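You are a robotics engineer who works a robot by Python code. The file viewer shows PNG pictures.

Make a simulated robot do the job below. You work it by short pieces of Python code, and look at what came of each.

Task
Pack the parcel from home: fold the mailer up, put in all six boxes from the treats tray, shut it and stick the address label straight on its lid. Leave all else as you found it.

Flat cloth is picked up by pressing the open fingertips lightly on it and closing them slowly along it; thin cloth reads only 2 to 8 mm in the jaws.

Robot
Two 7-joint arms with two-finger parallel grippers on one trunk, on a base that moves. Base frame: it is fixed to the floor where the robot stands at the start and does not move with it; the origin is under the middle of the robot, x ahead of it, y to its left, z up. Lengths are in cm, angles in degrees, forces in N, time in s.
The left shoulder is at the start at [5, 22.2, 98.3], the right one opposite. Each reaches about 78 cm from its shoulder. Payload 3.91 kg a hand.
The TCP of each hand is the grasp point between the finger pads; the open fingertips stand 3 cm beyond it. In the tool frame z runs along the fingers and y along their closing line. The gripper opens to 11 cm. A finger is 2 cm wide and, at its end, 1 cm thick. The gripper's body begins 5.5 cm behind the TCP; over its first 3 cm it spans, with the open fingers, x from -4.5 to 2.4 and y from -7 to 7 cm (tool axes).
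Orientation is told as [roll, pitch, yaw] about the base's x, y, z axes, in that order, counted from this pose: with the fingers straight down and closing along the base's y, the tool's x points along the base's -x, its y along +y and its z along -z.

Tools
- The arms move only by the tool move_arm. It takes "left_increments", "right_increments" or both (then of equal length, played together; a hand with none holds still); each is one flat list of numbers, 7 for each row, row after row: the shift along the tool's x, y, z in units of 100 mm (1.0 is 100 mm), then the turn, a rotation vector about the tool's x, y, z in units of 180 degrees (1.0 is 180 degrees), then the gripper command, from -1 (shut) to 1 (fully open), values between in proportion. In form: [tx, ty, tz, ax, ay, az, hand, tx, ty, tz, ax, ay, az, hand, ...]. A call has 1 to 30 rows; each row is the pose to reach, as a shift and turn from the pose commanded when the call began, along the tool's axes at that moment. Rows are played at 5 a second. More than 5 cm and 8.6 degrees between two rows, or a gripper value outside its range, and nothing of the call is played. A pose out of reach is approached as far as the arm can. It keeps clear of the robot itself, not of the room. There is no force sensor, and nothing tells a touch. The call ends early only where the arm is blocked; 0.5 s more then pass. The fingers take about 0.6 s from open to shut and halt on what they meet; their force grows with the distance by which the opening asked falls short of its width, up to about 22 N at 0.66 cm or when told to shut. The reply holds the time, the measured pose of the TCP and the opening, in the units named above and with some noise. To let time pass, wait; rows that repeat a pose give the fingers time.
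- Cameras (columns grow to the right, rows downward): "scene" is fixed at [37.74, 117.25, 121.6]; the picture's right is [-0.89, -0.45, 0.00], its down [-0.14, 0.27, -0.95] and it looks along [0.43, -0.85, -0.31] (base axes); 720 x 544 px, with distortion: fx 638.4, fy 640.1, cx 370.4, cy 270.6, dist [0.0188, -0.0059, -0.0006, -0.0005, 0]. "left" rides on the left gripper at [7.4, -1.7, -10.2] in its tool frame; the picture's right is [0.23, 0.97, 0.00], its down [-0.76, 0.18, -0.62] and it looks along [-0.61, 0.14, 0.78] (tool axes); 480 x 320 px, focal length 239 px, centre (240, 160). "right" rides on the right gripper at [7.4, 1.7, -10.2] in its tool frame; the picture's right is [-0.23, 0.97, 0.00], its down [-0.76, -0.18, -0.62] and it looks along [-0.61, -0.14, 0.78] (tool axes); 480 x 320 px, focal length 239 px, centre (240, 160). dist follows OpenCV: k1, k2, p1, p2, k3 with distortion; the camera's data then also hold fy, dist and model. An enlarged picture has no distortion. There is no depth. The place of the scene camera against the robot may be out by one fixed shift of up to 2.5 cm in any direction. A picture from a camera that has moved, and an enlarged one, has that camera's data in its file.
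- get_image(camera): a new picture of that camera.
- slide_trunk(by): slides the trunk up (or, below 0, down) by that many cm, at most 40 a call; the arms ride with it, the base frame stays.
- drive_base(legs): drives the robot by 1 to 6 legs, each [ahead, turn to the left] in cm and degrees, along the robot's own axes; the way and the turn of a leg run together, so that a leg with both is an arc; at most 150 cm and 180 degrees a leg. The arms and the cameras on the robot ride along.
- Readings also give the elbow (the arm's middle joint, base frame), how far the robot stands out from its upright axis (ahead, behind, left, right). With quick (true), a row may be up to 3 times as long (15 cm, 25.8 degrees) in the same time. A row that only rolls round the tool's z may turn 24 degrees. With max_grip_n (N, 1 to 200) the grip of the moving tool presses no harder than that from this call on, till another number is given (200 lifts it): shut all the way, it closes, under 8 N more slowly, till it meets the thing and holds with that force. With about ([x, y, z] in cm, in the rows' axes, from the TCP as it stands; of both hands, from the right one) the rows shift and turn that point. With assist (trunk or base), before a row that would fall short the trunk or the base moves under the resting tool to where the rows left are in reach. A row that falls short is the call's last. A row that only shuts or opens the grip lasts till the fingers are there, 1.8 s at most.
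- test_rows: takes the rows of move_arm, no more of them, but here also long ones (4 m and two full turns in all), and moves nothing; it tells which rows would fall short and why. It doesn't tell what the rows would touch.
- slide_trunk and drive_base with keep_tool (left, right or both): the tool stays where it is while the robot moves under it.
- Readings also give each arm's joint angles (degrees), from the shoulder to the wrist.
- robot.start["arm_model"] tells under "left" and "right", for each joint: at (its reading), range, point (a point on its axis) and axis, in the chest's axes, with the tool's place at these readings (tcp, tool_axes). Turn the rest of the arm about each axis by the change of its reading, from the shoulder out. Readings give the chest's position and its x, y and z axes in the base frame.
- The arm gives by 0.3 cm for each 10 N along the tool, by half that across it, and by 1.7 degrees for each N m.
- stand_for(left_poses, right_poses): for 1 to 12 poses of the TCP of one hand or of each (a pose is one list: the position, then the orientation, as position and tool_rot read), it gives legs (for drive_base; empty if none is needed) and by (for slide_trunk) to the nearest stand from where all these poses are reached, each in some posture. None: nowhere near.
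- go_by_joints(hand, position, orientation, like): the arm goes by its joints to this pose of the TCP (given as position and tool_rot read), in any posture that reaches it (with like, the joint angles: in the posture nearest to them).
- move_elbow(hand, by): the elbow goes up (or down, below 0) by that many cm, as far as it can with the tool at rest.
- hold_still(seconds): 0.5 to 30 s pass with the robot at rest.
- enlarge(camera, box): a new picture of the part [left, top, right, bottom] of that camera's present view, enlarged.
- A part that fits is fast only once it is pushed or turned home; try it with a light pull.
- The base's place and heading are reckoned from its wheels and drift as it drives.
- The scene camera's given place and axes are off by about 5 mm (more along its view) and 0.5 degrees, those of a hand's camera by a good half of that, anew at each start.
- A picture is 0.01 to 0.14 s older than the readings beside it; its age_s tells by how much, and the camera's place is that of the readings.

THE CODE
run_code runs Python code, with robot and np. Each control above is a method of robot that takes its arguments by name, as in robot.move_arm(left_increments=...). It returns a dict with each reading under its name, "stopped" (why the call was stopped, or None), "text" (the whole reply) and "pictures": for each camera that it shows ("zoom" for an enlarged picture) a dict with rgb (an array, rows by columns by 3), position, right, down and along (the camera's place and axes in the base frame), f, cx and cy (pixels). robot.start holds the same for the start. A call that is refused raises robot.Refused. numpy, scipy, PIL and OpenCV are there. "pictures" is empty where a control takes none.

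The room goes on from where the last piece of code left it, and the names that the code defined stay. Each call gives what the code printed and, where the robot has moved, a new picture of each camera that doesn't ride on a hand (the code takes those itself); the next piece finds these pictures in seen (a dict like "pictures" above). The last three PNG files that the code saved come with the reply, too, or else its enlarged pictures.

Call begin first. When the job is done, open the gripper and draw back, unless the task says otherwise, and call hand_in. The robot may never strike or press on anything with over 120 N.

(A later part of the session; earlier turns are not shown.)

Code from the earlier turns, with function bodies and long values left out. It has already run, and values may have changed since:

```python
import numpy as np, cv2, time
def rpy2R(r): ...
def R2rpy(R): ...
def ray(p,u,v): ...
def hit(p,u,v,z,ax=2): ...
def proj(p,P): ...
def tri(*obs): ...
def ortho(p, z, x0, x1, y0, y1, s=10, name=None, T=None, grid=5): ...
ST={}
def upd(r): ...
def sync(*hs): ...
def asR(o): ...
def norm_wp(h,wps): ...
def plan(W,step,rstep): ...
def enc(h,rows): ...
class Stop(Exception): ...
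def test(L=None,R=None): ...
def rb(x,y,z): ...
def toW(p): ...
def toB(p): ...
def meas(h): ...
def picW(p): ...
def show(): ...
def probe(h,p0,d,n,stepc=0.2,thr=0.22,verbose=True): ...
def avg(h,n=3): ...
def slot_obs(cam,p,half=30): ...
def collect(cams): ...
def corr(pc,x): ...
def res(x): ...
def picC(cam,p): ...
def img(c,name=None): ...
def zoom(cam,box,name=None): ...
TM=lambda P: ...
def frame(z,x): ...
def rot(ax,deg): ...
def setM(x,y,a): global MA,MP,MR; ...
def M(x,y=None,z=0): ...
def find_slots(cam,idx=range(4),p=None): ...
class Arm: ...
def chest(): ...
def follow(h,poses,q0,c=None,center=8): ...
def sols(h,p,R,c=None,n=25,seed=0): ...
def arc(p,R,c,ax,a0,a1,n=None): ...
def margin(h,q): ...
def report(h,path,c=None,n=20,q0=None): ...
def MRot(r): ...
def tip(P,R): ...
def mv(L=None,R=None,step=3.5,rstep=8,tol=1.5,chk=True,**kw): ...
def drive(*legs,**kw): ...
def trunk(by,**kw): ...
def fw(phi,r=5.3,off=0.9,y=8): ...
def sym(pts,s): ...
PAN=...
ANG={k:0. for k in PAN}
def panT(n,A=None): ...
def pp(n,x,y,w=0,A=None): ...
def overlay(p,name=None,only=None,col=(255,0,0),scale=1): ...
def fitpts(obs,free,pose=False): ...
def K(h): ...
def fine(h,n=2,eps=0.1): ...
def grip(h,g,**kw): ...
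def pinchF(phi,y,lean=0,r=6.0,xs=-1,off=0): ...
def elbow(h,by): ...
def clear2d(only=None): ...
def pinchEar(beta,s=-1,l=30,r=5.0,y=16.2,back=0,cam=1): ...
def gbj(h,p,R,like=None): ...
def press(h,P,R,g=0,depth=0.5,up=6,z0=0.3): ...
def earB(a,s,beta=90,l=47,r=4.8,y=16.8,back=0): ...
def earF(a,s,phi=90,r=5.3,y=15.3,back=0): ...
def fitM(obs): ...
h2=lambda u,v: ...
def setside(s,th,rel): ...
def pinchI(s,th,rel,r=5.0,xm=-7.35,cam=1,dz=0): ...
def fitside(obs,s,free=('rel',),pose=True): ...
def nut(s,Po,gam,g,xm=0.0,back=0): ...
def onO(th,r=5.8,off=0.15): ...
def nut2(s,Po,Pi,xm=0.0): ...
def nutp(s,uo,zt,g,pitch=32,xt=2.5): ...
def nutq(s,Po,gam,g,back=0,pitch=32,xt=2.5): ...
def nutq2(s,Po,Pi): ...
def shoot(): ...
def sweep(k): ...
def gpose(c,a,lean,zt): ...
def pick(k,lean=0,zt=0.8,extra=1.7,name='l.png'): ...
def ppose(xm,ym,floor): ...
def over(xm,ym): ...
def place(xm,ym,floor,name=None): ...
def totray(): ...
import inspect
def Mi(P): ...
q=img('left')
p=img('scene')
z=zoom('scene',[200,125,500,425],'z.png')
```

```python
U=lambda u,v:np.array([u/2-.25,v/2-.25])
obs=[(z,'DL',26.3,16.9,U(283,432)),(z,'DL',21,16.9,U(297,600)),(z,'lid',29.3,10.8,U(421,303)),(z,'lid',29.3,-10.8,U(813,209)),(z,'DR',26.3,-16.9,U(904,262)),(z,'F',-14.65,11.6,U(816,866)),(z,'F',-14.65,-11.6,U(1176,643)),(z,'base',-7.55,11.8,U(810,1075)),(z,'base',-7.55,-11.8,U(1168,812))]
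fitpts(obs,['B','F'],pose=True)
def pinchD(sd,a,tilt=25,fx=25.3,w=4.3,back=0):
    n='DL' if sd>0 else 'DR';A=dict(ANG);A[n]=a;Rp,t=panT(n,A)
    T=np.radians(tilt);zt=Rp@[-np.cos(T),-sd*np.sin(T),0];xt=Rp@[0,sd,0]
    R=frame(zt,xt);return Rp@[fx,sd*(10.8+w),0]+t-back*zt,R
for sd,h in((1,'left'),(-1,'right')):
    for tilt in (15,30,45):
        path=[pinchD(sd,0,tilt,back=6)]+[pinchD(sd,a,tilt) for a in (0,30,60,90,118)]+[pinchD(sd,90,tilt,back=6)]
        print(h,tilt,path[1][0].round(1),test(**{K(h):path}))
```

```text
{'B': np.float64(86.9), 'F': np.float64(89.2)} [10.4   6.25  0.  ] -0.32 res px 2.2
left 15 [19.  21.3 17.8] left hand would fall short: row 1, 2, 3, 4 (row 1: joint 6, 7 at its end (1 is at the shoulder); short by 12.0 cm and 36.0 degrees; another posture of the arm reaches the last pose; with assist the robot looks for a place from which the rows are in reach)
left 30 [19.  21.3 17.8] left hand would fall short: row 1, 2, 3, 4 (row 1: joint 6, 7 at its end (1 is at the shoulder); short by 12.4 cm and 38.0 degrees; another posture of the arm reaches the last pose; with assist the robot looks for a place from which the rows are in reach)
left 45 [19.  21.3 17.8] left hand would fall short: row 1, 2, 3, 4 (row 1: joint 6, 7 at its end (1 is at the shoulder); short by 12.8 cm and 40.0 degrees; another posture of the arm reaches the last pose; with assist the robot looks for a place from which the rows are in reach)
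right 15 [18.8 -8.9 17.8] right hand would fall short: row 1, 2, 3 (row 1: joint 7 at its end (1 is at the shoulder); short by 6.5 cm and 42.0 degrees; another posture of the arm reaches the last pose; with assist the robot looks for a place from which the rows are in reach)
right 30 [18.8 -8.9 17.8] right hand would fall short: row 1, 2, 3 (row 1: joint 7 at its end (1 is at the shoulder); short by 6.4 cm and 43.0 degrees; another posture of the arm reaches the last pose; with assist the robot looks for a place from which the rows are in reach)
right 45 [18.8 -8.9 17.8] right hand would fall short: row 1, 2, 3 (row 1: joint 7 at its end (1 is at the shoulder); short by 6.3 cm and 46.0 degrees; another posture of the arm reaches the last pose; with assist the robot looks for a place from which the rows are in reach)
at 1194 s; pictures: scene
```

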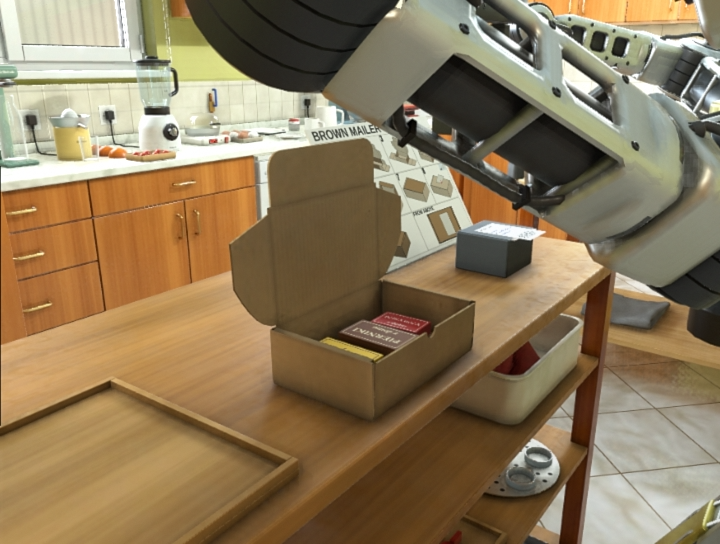

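```python
def pinchD(sd,a,tilt=25,fx=25.3,w=4.3,back=0,xs=-1):
    n='DL' if sd>0 else 'DR';A=dict(ANG);A[n]=a;Rp,t=panT(n,A)
    T=np.radians(tilt);zt=Rp@[-np.cos(T),-sd*np.sin(T),0];xt=xs*Rp@[-np.sin(T),sd*np.cos(T),0]
    R=frame(zt,xt);return Rp@[fx,sd*(10.8+w),0]+t-back*zt,R
for sd,h in((1,'left'),(-1,'right')):
    for tilt in (25,35,45,60):
        path=[pinchD(sd,0,tilt,back=6)]+[pinchD(sd,a,tilt) for a in (0,30,60,90,118)]+[pinchD(sd,90,tilt,back=6)]
        print(h,tilt,path[1][0].round(1),test(**{K(h):path})[:200])
        report(h,path,q0=ST[h+'_joints'] if h+'_joints' in ST else None)
print([k for k in ST if k not in('text','pictures')])
```

```text
left 25 [19.  21.3 17.8] left hand would fall short: row 6, 7 (row 6: joint 7 at its end (1 is at the shoulder); short by 0.7 cm and 100.0 degrees; another posture of the arm reaches the last pose; with assist the robot looks
  left q0 [109.  45. -99.  72. -55.  89. -61.] q1 [ 119.   45. -100.  113.  -87.   84.   68.] el [-6. 43. 36.] [-7. 43. 39.] mar 26 err 
  left q0 [ 91.  43. -67.  72. -73. 102. -55.] q1 [113.  45. -92. 113. -90.  89.  68.] el [-4. 42. 30.] [-6. 43. 37.] mar 13 err 
  left q0 [ 119.   42. -117.   72.  -44.   83.  -66.] q1 [ 121.   44. -102.  113.  -86.   82.   68.] el [-7. 42. 39.] [-8. 43. 40.] mar 30 err 
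left 35 [19.  21.3 17.8] left hand would fall short: row 6, 7 (row 6: joint 7 at its end (1 is at the shoulder); short by 0.6 cm and 99.0 degrees; another posture of the arm reaches the last pose; with assist the robot looks 
  left q0 [103.  49. -92.  71. -51.  88. -64.] q1 [118.  48. -98. 123. -99.  82.  76.] el [-7. 45. 33.] [-8. 44. 38.] mar 21 err 
  left q0 [ 85.  46. -61.  71. -68.  99. -58.] q1 [ 110.   48.  -90.  123. -101.   87.   75.] el [-5. 44. 28.] [-7. 44. 36.] mar 16 err 
  left q0 [ 120.   46. -122.   71.  -33.   80.  -74.] q1 [ 122.   47. -103.  123.  -97.   79.   76.] el [-8. 44. 39.] [-9. 44. 40.] mar 21 err 
left 45 [19.  21.3 17.8] left hand would fall short: row 6, 7 (row 6: joint 7 at its end (1 is at the shoulder); short by 0.6 cm and 98.0 degrees; another posture of the arm reaches the last pose; with assist the robot looks 
  left q0 [ 95.  52. -84.  70. -47.  87. -68.] q1 [ 116.   51.  -98.  133. -112.   82.   84.] el [-8. 46. 31.] [-9. 45. 37.] mar 11 err 
  left q0 [ 69.  42. -35.  70. -76. 106. -58.] q1 [ 104.   51.  -86.  133. -115.   89.   81.] el [-5. 42. 22.] [-7. 45. 34.] mar 8 err 
  left q0 [ 79.  49. -56.  70. -62.  96. -62.] q1 [ 107.   51.  -90.  133. -114.   87.   82.] el [-6. 45. 26.] [-8. 45. 35.] mar 11 err 
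  left q0 [ 118.   49. -124.   70.  -24.   78.  -81.] q1 [ 122.   50. -105.  133. -111.   78.   86.] el [-8. 45. 37.] [-9. 45. 39.] mar 11 err 
left 60 [19.  21.3 17.8] left hand would fall short: row 6, 7 (row 6: joint 7 at its end (1 is at the shoulder); short by 0.7 cm and 95.0 degrees; another posture of the arm reaches the last pose; with assist the robot looks 
  left q0 [ 91.  56. -88.  67. -31.  83. -79.] q1 [ 114.   51. -106.  144. -136.   84.   98.] el [-9. 47. 29.] [-9. 46. 36.] mar 0 err 
  left q0 [ 58.  39. -20.  67. -73. 105. -62.] q1 [ 109.   52. -101.  144. -137.   86.   95.] el [-6. 42. 18.] [-8. 46. 35.] mar 0 err 
  left q0 [ 70.  51. -51.  67. -52.  92. -69.] q1 [ 111.   52. -102.  144. -136.   85.   96.] el [-8. 46. 23.] [-8. 46. 35.] mar 0 err 
  left q0 [ 111.   52. -123.   67.  -11.   78.  -91.] q1 [ 118.   51. -110.  144. -135.   82.  100.] el [-9. 46. 35.] [-9. 45. 38.] mar 0 err 
right 25 [18.8 -8.9 17.8] every row is in reach
  right q0 [107.  35. -95.  76. -57.  84. -48.] q1 [ 120.   26. -100.  106.  -85.   82.   79.] el [ -3. -36.  36.] [ -3. -32.  42.] mar 30 err 
  right q0 [ 88.  32. -63.  76. -78.  99. -42.] q1 [114.  26. -93. 106. -89.  88.  80.] el [ -1. -35.  29.] [ -2. -32.  40.] mar 16 err 
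  right q0 [ 119.   32. -116.   76.  -42.   76.  -55.] q1 [ 124.   25. -104.  106.  -82.   78.   79.] el [ -4. -35.  41.] [ -4. -32.  44.] mar 30 err 
right 35 [18.8 -8.9 17.8] every row is in reach
  right q0 [106.  41. -97.  78. -49.  77. -54.] q1 [ 121.   27. -102.  115.  -95.   80.   89.] el [ -4. -39.  35.] [ -4. -33.  43.] mar 28 err 
  right q0 [ 82.  36. -57.  78. -74.  94. -44.] q1 [ 113.   28.  -93.  115. -100.   87.   88.] el [ -2. -37.  26.] [ -2. -33.  39.] mar 16 err 
  right q0 [ 121.   36. -123.   78.  -30.   69.  -65.] q1 [ 127.   26. -107.  115.  -92.   75.   90.] el [ -5. -37.  41.] [ -5. -32.  45.] mar 18 err 
right 45 [18.8 -8.9 17.8] every row is in reach
  right q0 [ 107.   45. -104.   79.  -37.   70.  -63.] q1 [ 123.   27. -105.  124. -107.   79.  100.] el [ -6. -40.  35.] [ -4. -33.  43.] mar 20 err 
  right q0 [ 65.  29. -29.  79. -86. 103. -45.] q1 [ 111.   28.  -93.  124. -112.   89.   96.] el [ -3. -35.  19.] [ -2. -33.  38.] mar 10 err 
  right q0 [ 76.  40. -53.  79. -69.  89. -48.] q1 [ 113.   28.  -95.  124. -112.   88.   97.] el [ -4. -39.  24.] [ -2. -33.  39.] mar 12 err 
  right q0 [ 121.   40. -127.   79.  -19.   64.  -74.] q1 [ 126.   26. -108.  124. -106.   76.  101.] el [ -6. -39.  40.] [ -5. -32.  44.] mar 13 err 
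right 60 [18.8 -8.9 17.8] every row is in reach
  right q0 [  99.   50. -101.   79.  -25.   65.  -75.] q1 [ 127.   21. -115.  134.   55.  -82.  -61.] el [ -7. -43.  32.] [ -4. -30.  45.] mar 4 err 
  right q0 [ 54.  25. -14.  79. -85. 102. -50.] q1 [ 118.   24. -107.  134. -129.   89.  114.] el [ -4. -33.  14.] [ -2. -31.  41.] mar 9 err 
  right q0 [ 61.  39. -36.  79. -67.  87. -54.] q1 [ 118.   24. -107.  134. -129.   89.  114.] el [ -6. -39.  18.] [ -2. -31.  41.] mar 9 err 
  right q0 [ 114.   46. -125.   79.   -7.   62.  -86.] q1 [ 125.   22. -113.  134.   54.  -83.  -62.] el [ -7. -41.  36.] [ -4. -30.  44.] mar 10 err 
['stopped', 'clock', 'left_position', 'left_tool_rot', 'left_opening', 'left_joint angles', 'left_elbow', 'right_position', 'right_tool_rot', 'right_opening', 'right_joint angles', 'right_elbow', 'trunk travel left (down, up)', 'robot x, y, heading', 'stands out', 'chest position', 'chest axes', 'arm_model', "left joints allow a turn about the tool's z of", "right joints allow a turn about the tool's z of", 'left hand out of reach, approached as far as the arm can', 'right hand out of reach, approached as far as the arm can']
at 1194 s; pictures: scene
```

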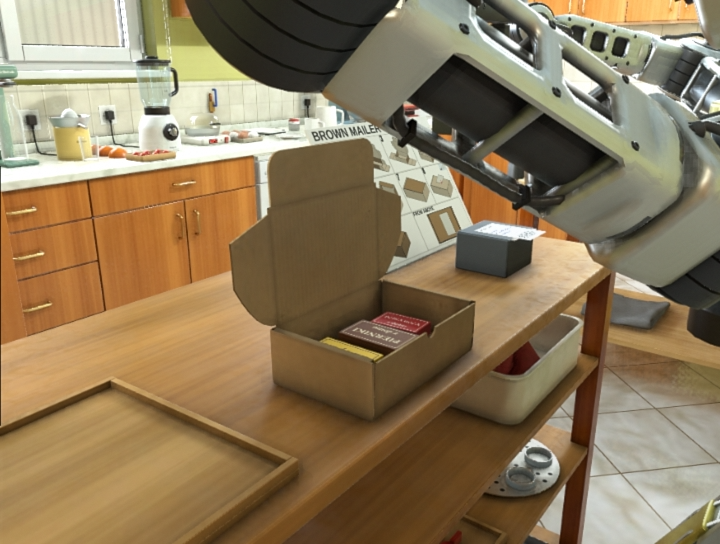

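```python
PD=lambda sd,a,back=0:pinchD(sd,a,35,25.8,4.6,back)
pL,RL=PD(1,0,7);pR,RR=PD(-1,0,7)
mv(L=[([4,28,32],[0,0,50],3.2),(pL+[-3,1,3],RL),(pL,)],R=[([8,-18,30],[0,0,-60],3.2),(pR+[-3,-1,3],RR),(pR,)]);fine('left');fine('right')
ql=img('left');qr=img('right');overlay(ql,'l.png',only=['lid','T','DL','B','F'],scale=2);overlay(qr,'r.png',only=['lid','T','DR','B','F'],scale=2)
```

```text
at 1200 s; pictures: scene, l.png, r.png
```

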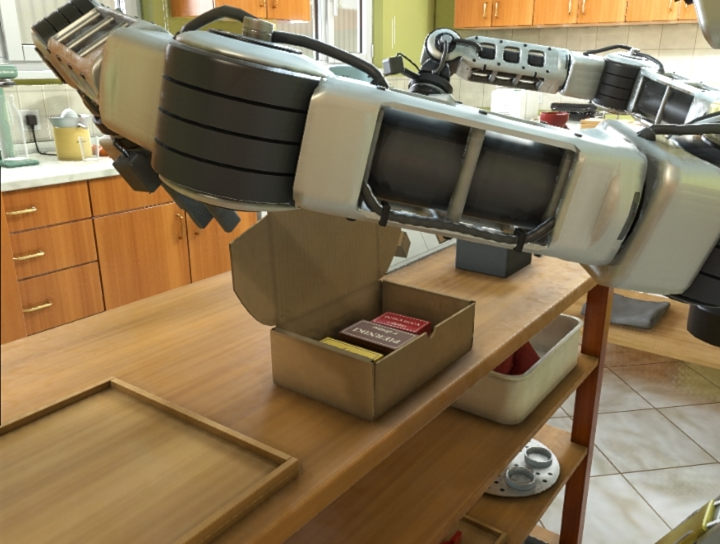

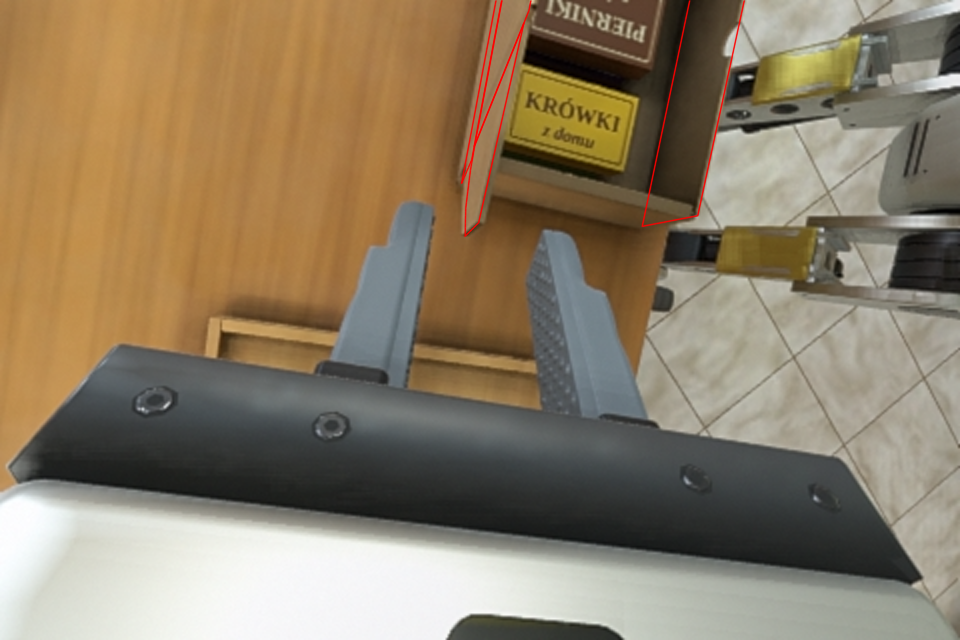

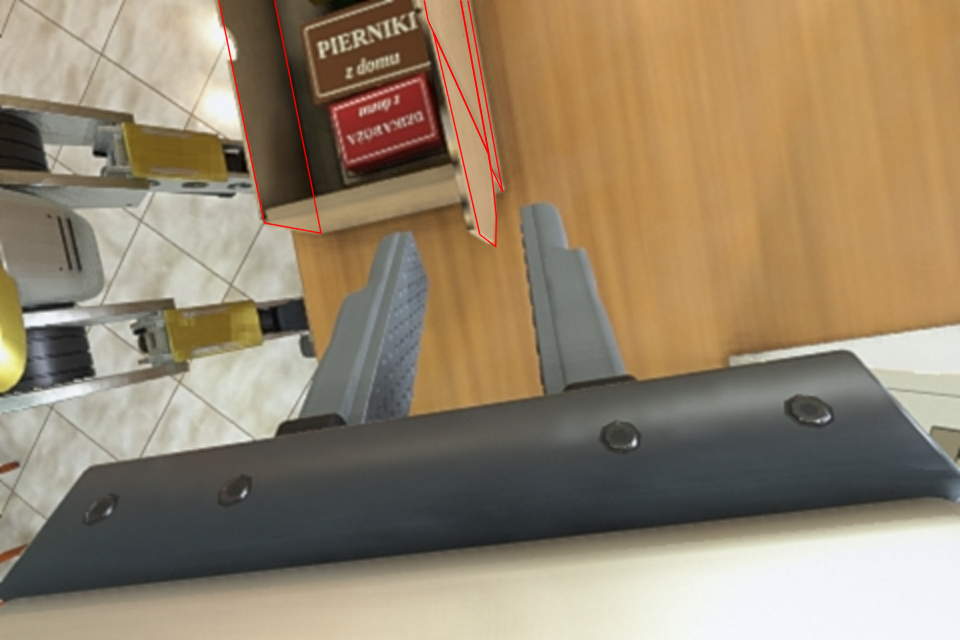

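```python
mv(L=[PD(1,0,1.5)],step=2);mv(L=[PD(1,0,0)],step=1);fine('left')
print(grip('left',0,max_grip_n=200))
mv(L=[PD(1,a) for a in range(5,61,5)])
qr=img('right');overlay(qr,'r.png',only=['lid','T','DR','B','F'],scale=2)
ANG['DL']=60;overlay(img('left'),'l.png',only=['lid','T','DL','B','F'],scale=2);show()
```

```text
0.21
left pos [15.04 19.15 18.59] rot [  1.8  32.6 150.7] open 0.21 err [-0.   -0.18  0.03] J [125.1, 55.2, -120.3, 116.3, -87.6, 51.6, 30.9] elb [-11.76  47.08  38.26]
right pos [ 19.17 -13.3   23.96] rot [ -4.2  34.9 -92.7] open 3.16 err [ 0.02 -0.09 -0.11] J [106.9, 40.7, -96.5, 75.4, -48.5, 79.8, -54.6] elb [ -4.62 -38.75  35.41]
t 1206.2 chest [-32.4    1.39  28.67] stopped None
at 1206 s; pictures: scene, r.png, l.png
```

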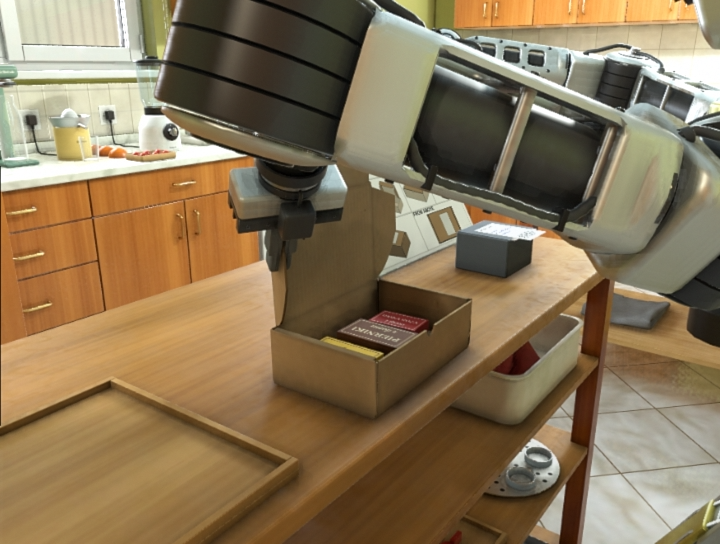

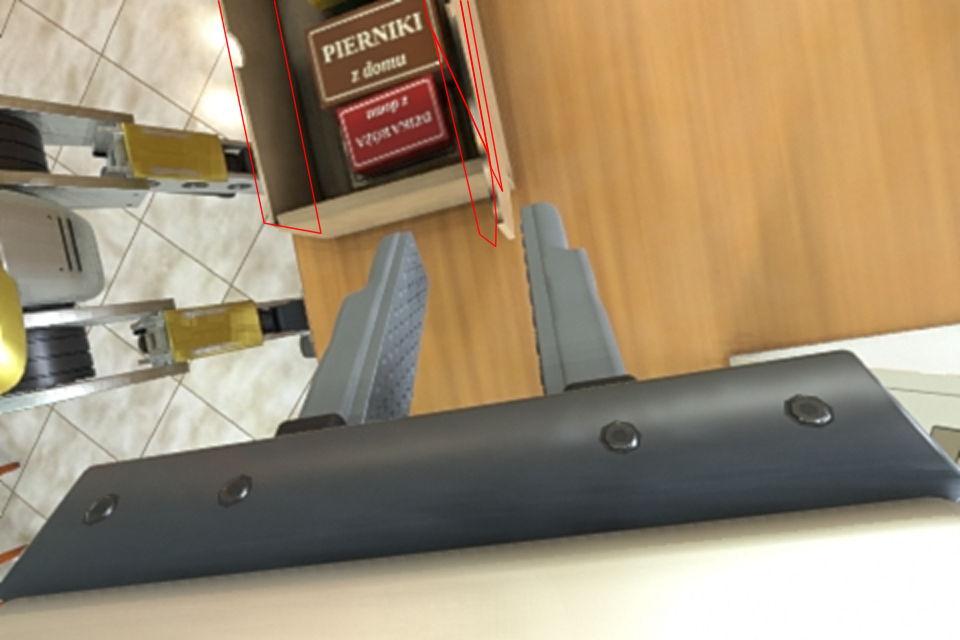

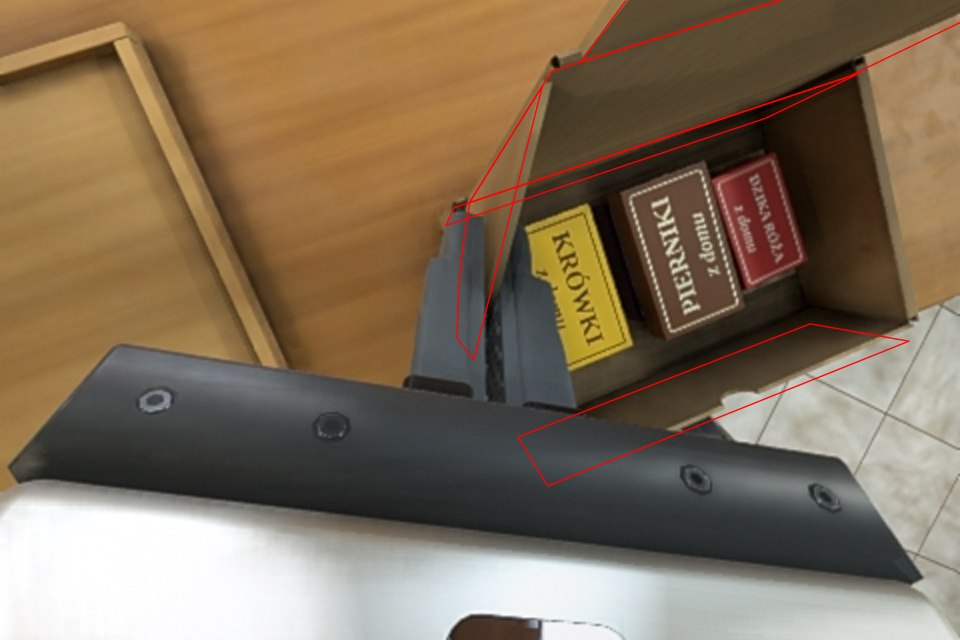

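```python
ql=img('left');qr=img('right')
M0=(MP[0],MP[1],MA);B0=ANG['B']
obs=[(qr,'F',-14.65,-11.6,U(276,223)),(qr,'DR',26.3,-16.9,U(512,237)),(ql,'F',-14.65,-11.6,U(916,320)),(ql,'B',14.65,-11.6,U(861,62)),(ql,'lid',29.3,10.8,U(556,65))]
fitpts(obs,['B'],pose=True)
overlay(ql,'l.png',only=['lid','T','DL','B','F'],scale=2)
z=zoom('scene',[200,125,500,425]);overlay(z,'z1.png',only=['base','F','B','lid','T','DL','DR','OL'],scale=2)
```

```text
{'B': np.float64(86.8)} [10.83  5.81  0.  ] 1.63 res px 3.7
at 1206 s; pictures: l.png, z1.png
```

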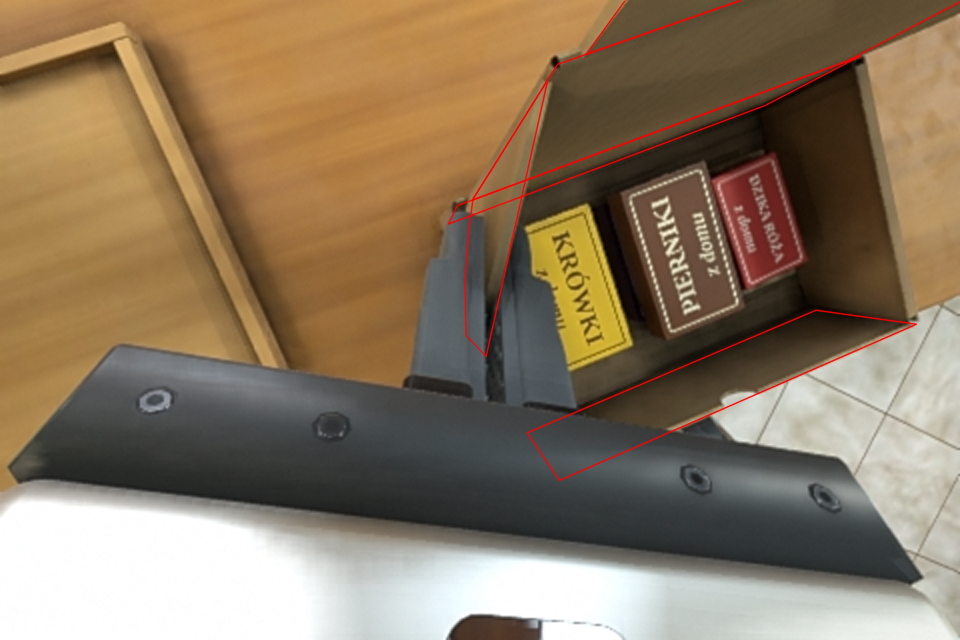

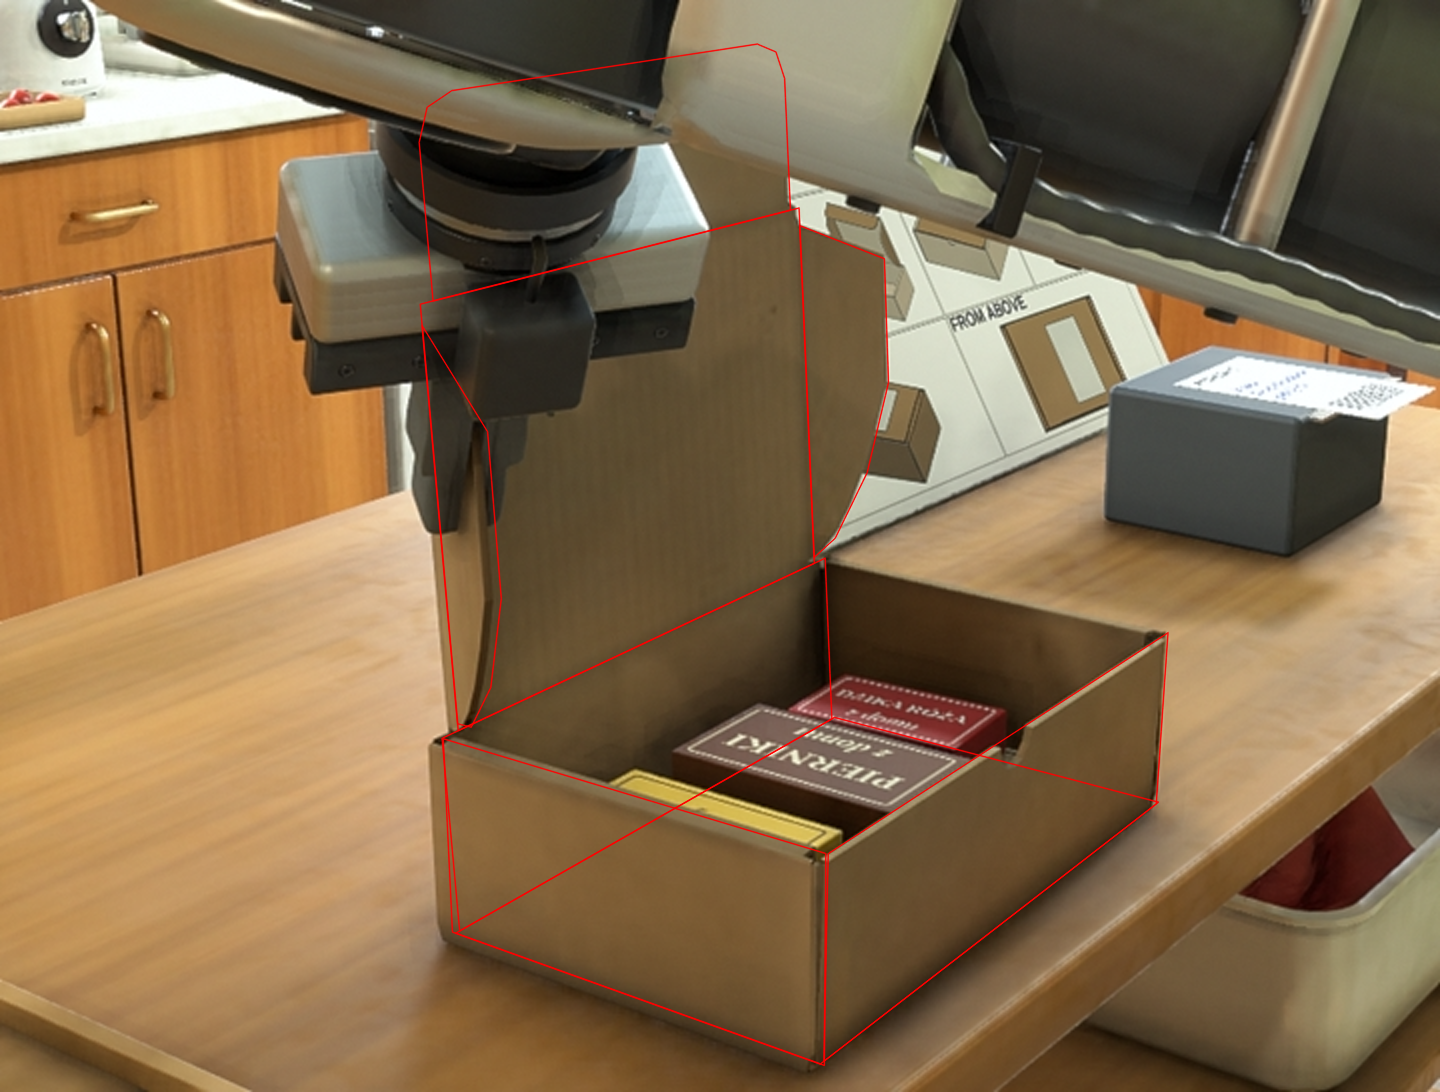

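```python
M1=(MP[0],MP[1],MA)
setM(*M0);ANG['B']=B0
pathL={a:PD(1,a) for a in range(60,131)};backL={a:PD(1,a,7) for a in range(60,131)}
setM(*M1)
mv(L=[pathL[a] for a in range(65,91,5)]);ANG['DL']=88
overlay(img('left'),'l.png',only=['lid','T','DL','B','F'],scale=2);overlay(img('right'),'r.png',only=['lid','T','DR','B','F'],scale=2);show()
```

```text
left pos [14.43 16.98 18.61] rot [  0.   31.6 179.6] open 0.21 err [ 0.02 -0.05  0.02] J [128.5, 41.2, -121.6, 119.1, -99.0, 63.7, 78.2] elb [-8.2  41.89 42.26]
right pos [ 19.17 -13.29  23.97] rot [ -4.2  34.7 -92.6] open 3.16 err [ 0.02 -0.08 -0.1 ] J [107.0, 40.6, -96.4, 75.3, -48.4, 80.0, -54.6] elb [ -4.54 -38.68  35.32]
t 1207.8 chest [-32.32   1.47  28.51] stopped None
at 1208 s; pictures: scene, l.png, r.png
```

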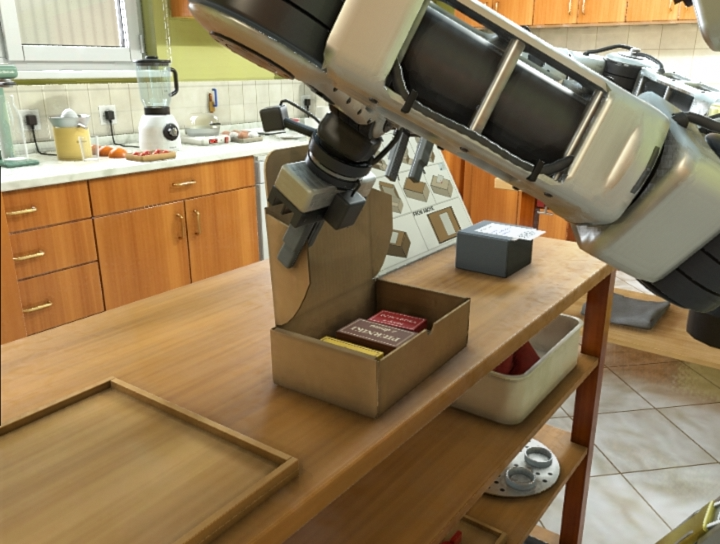

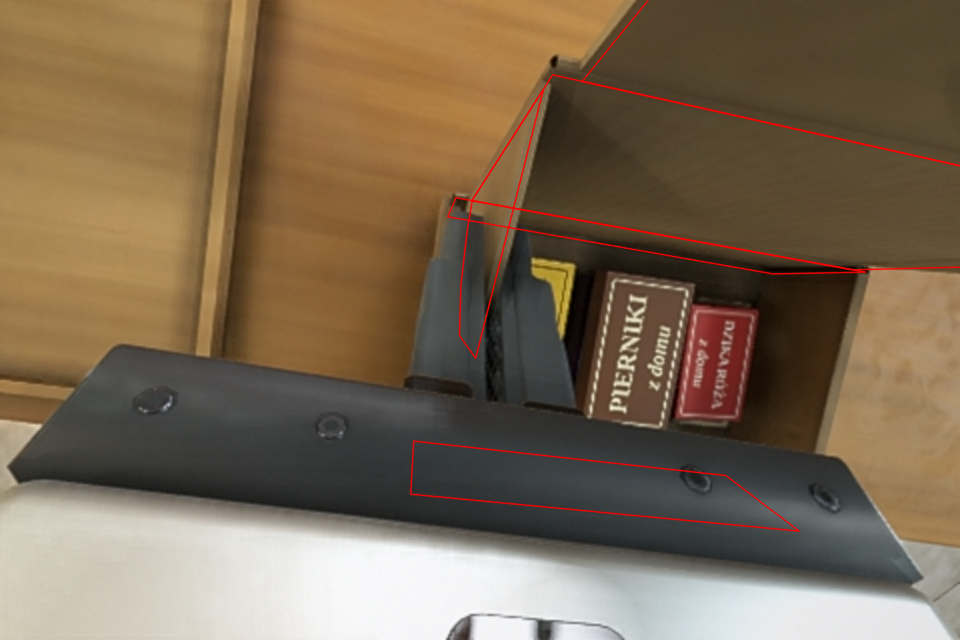

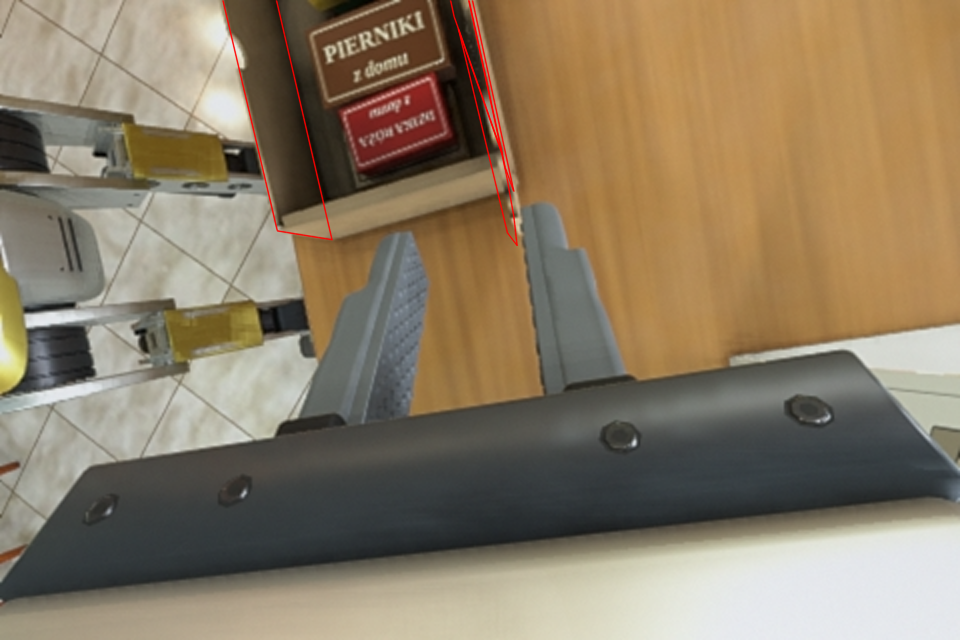

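```python
mv(L=[pathL[a] for a in (95,100,105,110,114,118)]);show()
a1=img('left');upd(robot.hold_still(seconds=25))
mv(L=[pathL[a] for a in (112,106,100,96,92)]);grip('left',2.4)
mv(L=[backL[92]],step=2)
ql=img('left');qr=img('right');ANG['DL']=90
overlay(ql,'l.png',only=['lid','T','DL','B','F'],scale=2);overlay(qr,'r.png',only=['lid','T','DR','B','F'],scale=2)
```

```text
left pos [14.97 14.89 18.58] rot [  -1.5   32.  -153.4] open 0.21 err [0.03 0.02 0.02] J [127.2, 25.6, -120.9, 110.2, -93.9, 77.0, 106.9] elb [-4.8  34.96 44.21]
right pos [ 19.17 -13.29  23.96] rot [ -4.2  34.8 -92.7] open 3.16 err [ 0.02 -0.08 -0.11] J [107.0, 40.6, -96.4, 75.3, -48.4, 79.9, -54.6] elb [ -4.54 -38.68  35.32]
t 1209.4 chest [-32.32   1.46  28.53] stopped None
at 1238 s; pictures: scene, l.png, r.png
```

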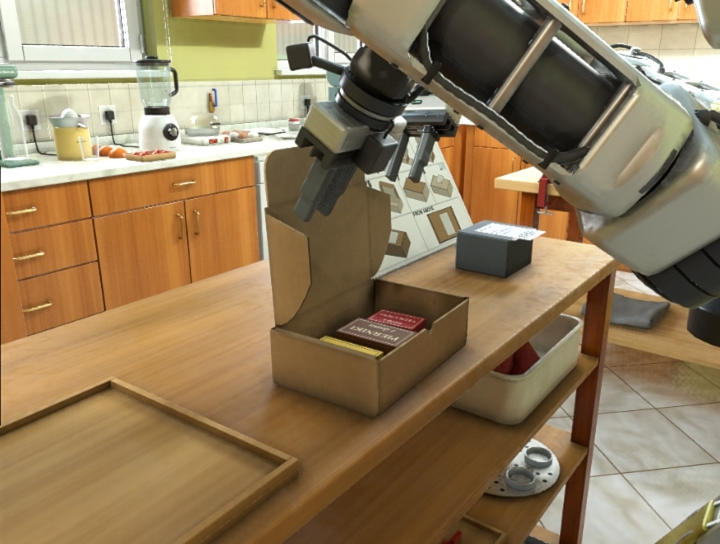

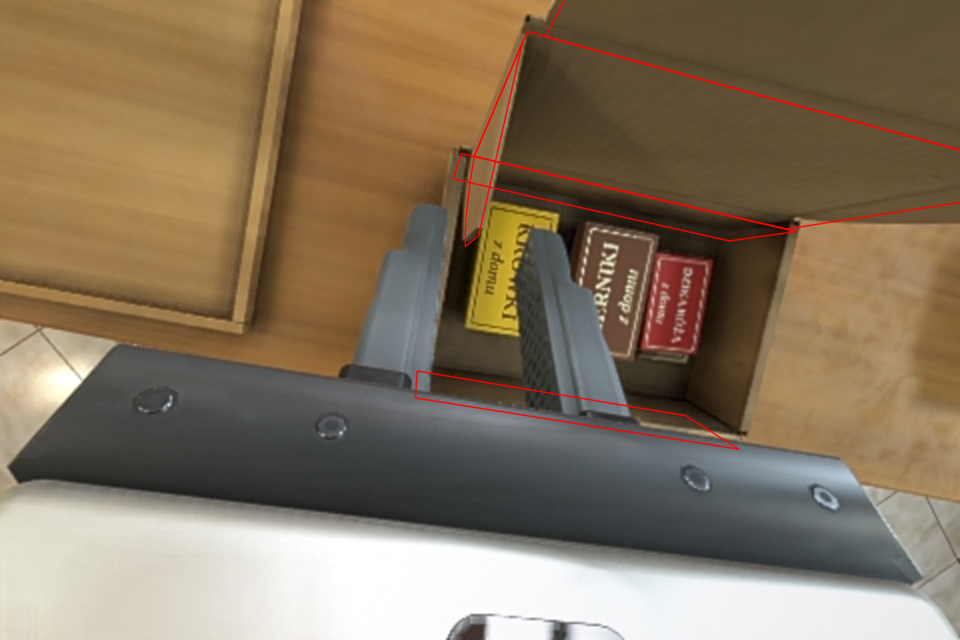

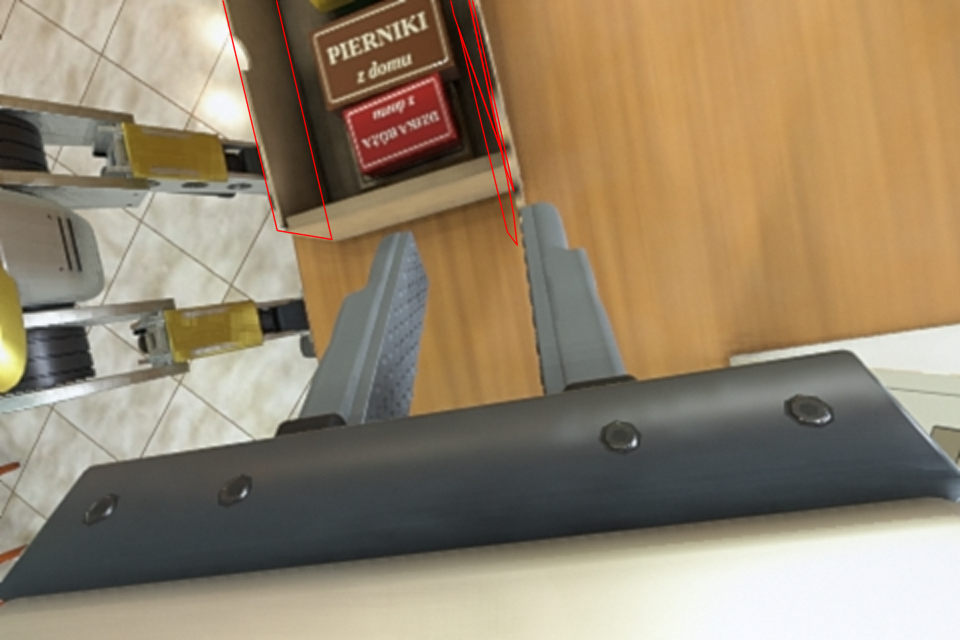

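```python
z=zoom('scene',[200,125,500,425],'z.png')
obs=[(qr,'F',-14.65,-11.6,U(285,228)),(ql,'F',-14.65,-11.6,U(744,435)),(ql,'B',14.65,-11.6,U(797,222)),(ql,'B',14.65,11.6,U(463,149)),(ql,'lid',29.3,10.8,U(528,19)),(ql,'DL',26.3,16.9,U(468,243))]
fitpts(obs,['B','DL'],pose=True)
overlay(z,'z1.png',only=['base','F','B','lid','T','DL','DR','OL'],scale=2)
mv(L=[([0,30,32],[0,0,150])]);mv(L=[([-4,28,34],[0,0,60])])
mv(R=[PD(-1,0,7)]);fine('right')
qr=img('right');overlay(qr,'r.png',only=['lid','T','DR','B','F'],scale=2)
```

```text
{'B': np.float64(87.7), 'DL': np.float64(87.0)} [11.38  5.76  0.  ] 2.57 res px 6.2
at 1243 s; pictures: scene, z.png, z1.png, r.png
```

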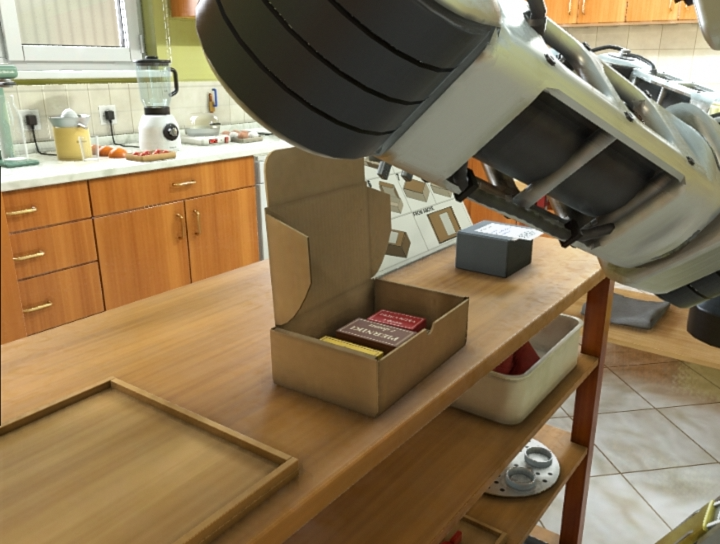

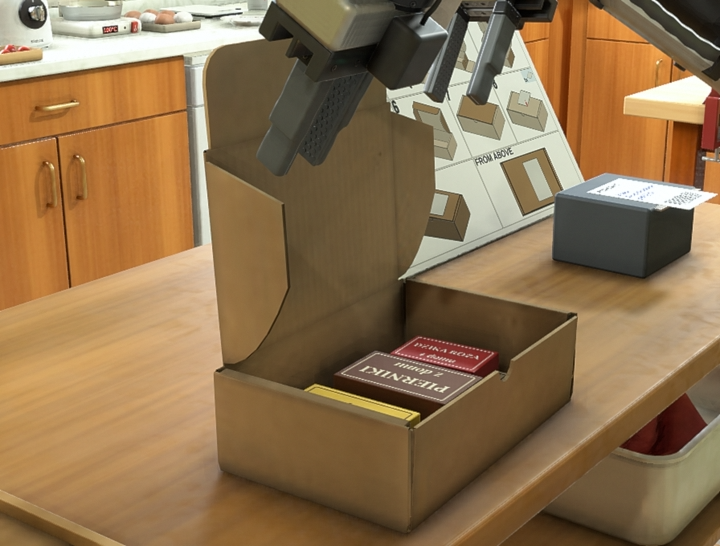

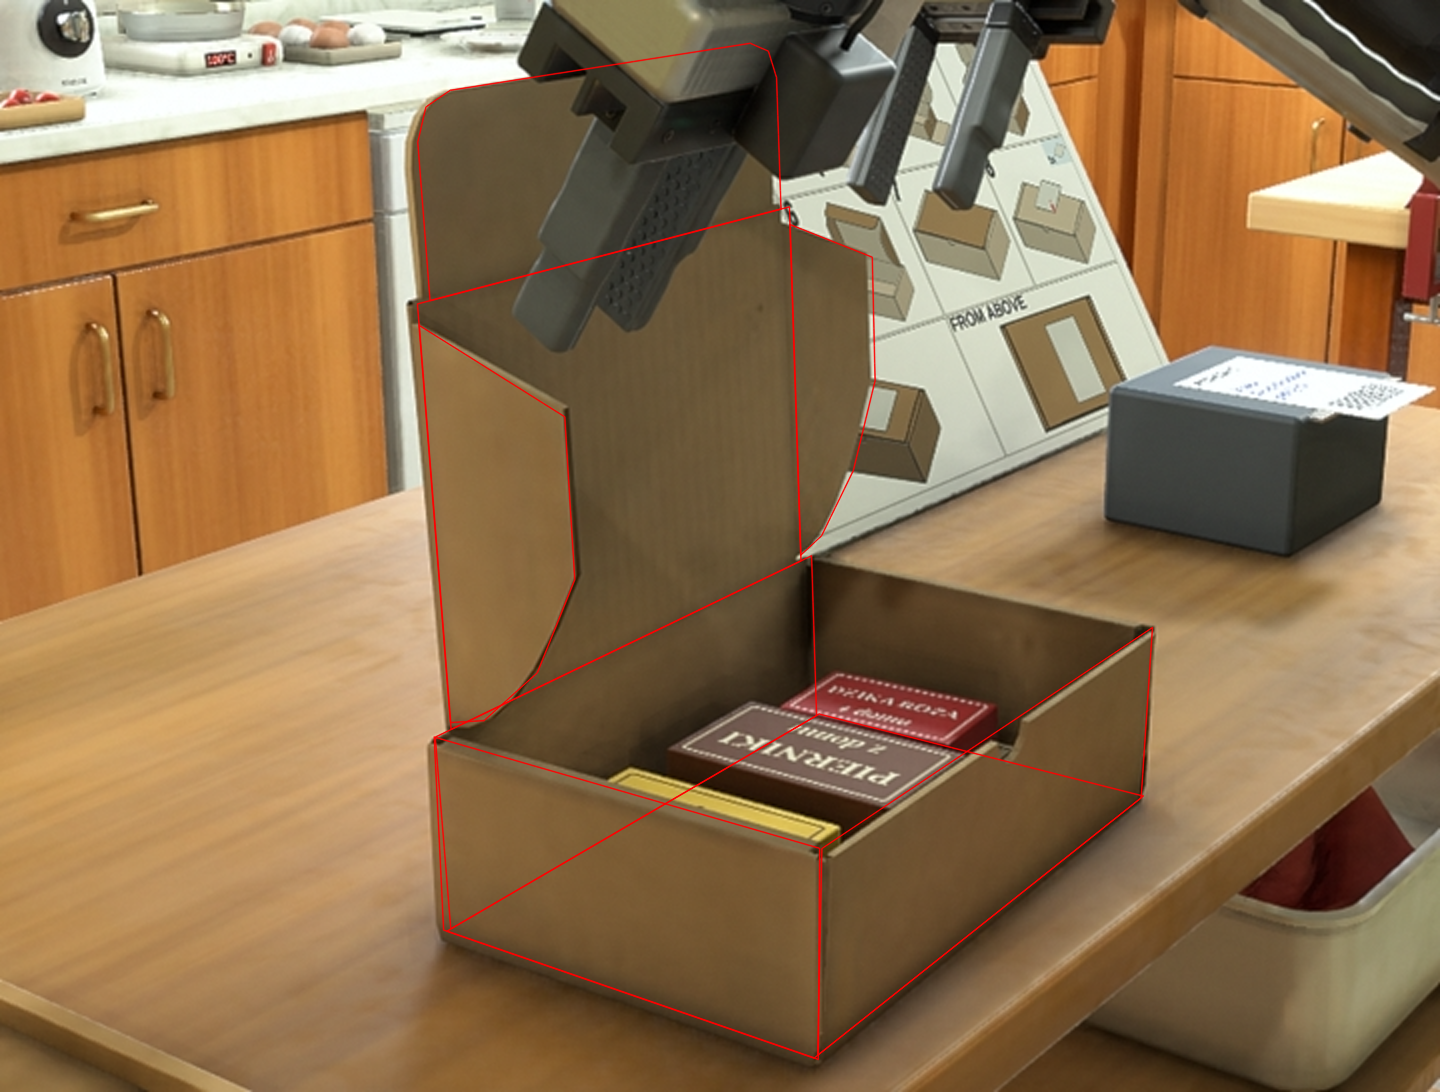

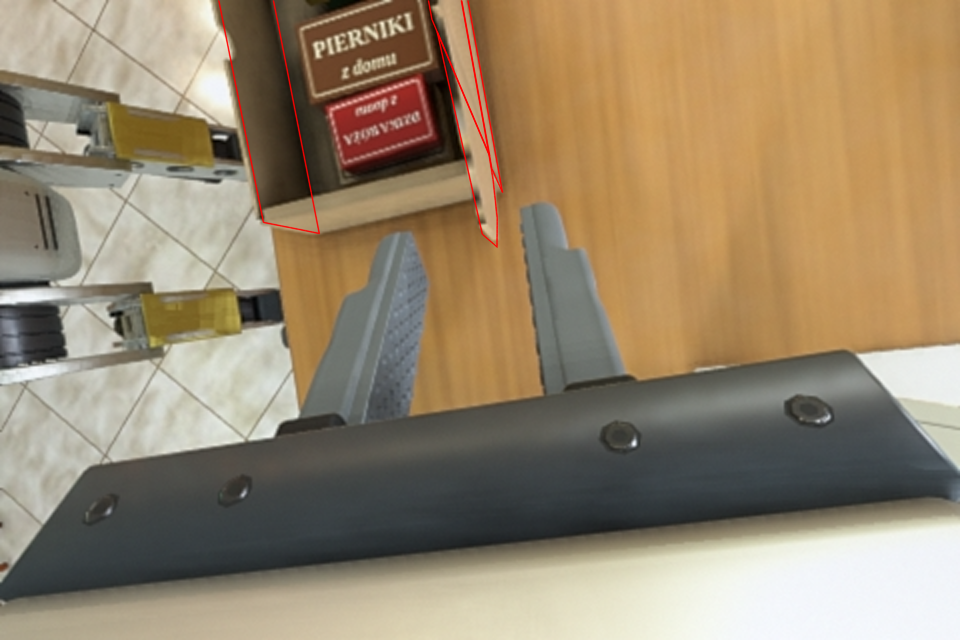

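```python
setM(11.35,5.95,2.6);ANG['B']=87.4
pathR={a:PD(-1,a) for a in range(0,131)};backR={a:PD(-1,a,7) for a in range(0,131)}
mv(R=[PD(-1,0,1.5)],step=2);mv(R=[pathR[0]],step=1);fine('right')
print(grip('right',0,max_grip_n=200))
mv(R=[pathR[a] for a in range(5,91,5)]);ANG['DR']=90
overlay(img('right'),'r.png',only=['lid','T','DR','DL','B','F'],scale=2);show()
```

```text
0.25
left pos [-4.06 28.02 34.05] rot [-0.  -0.1 60.2] open 2.4 err [-0.06  0.02  0.05] J [142.3, 64.1, -96.8, 116.5, -49.5, 114.5, -59.6] elb [-18.08  49.3   40.01]
right pos [15.45 -4.73 18.5 ] rot [  -0.1   32.6 -177.3] open 0.25 err [-0.17 -0.06 -0.06] J [128.0, 21.5, -121.2, 110.5, -95.8, 59.3, 86.8] elb [ -4.31 -30.29  45.25]
t 1249.9 chest [-32.4    1.37  28.57] stopped None
at 1250 s; pictures: scene, r.png
```

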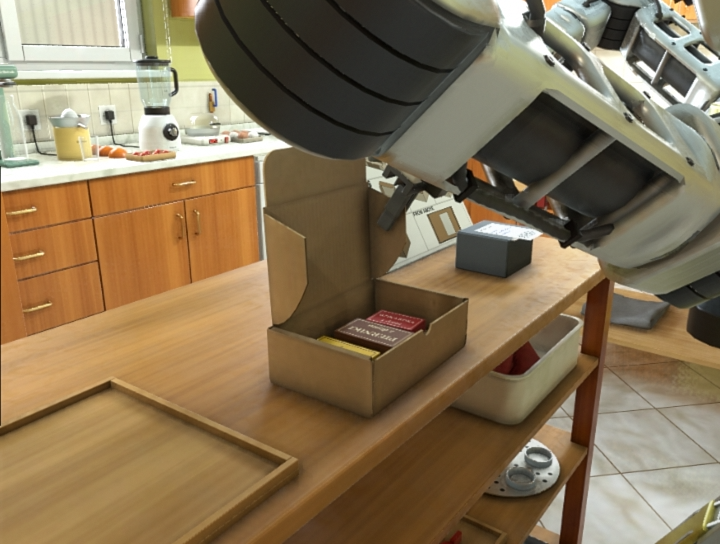

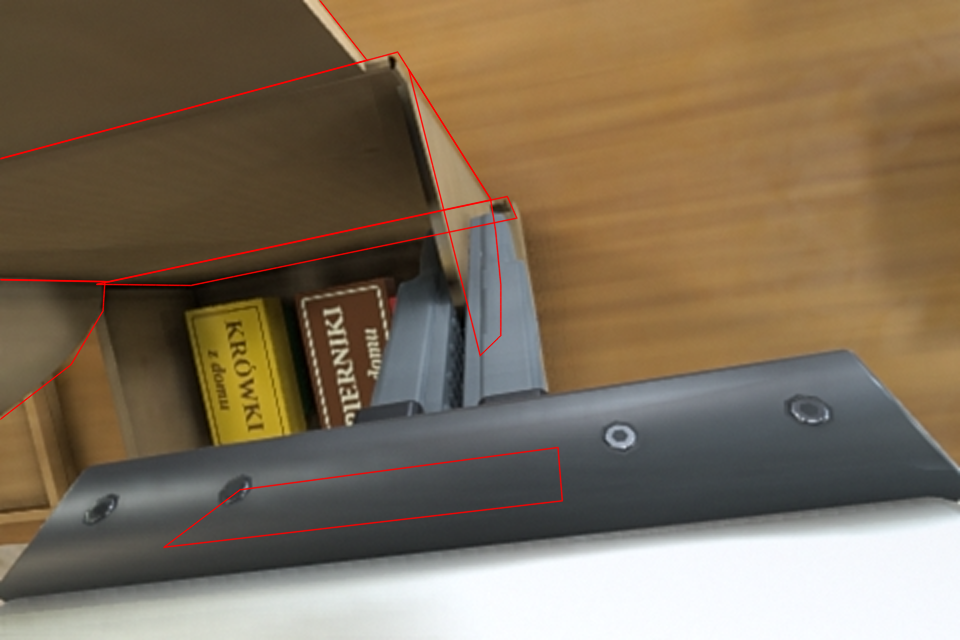

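```python
mv(R=[pathR[a] for a in (95,100,105,110,113,116)]);show()
upd(robot.hold_still(seconds=25))
mv(R=[pathR[a] for a in (110,104,98,94,90)]);grip('right',2.4)
mv(R=[backR[90]],step=2)
qr=img('right');overlay(qr,'r.png',only=['lid','T','DR','DL','B','F'],scale=2)
z=zoom('scene',[200,125,500,425]);overlay(z,'z1.png',only=['base','F','B','lid','T','DL','DR','OL'],scale=2)
```

```text
left pos [-4.09 27.97 34.07] rot [ 0.  -0.2 60.2] open 2.4 err [-0.09 -0.03  0.07] J [142.2, 64.1, -96.8, 116.6, -49.6, 114.4, -59.6] elb [-18.08  49.3   40.01]
right pos [15.77 -2.56 18.55] rot [  1.   33.  156.8] open 0.25 err [-0.23  0.07  0.01] J [127.4, 7.1, -121.2, 98.6, -87.3, 72.5, 108.7] elb [ -3.38 -22.97  45.8 ]
t 1251.4 chest [-32.44   1.33  28.61] stopped None
at 1280 s; pictures: scene, r.png, z1.png
```

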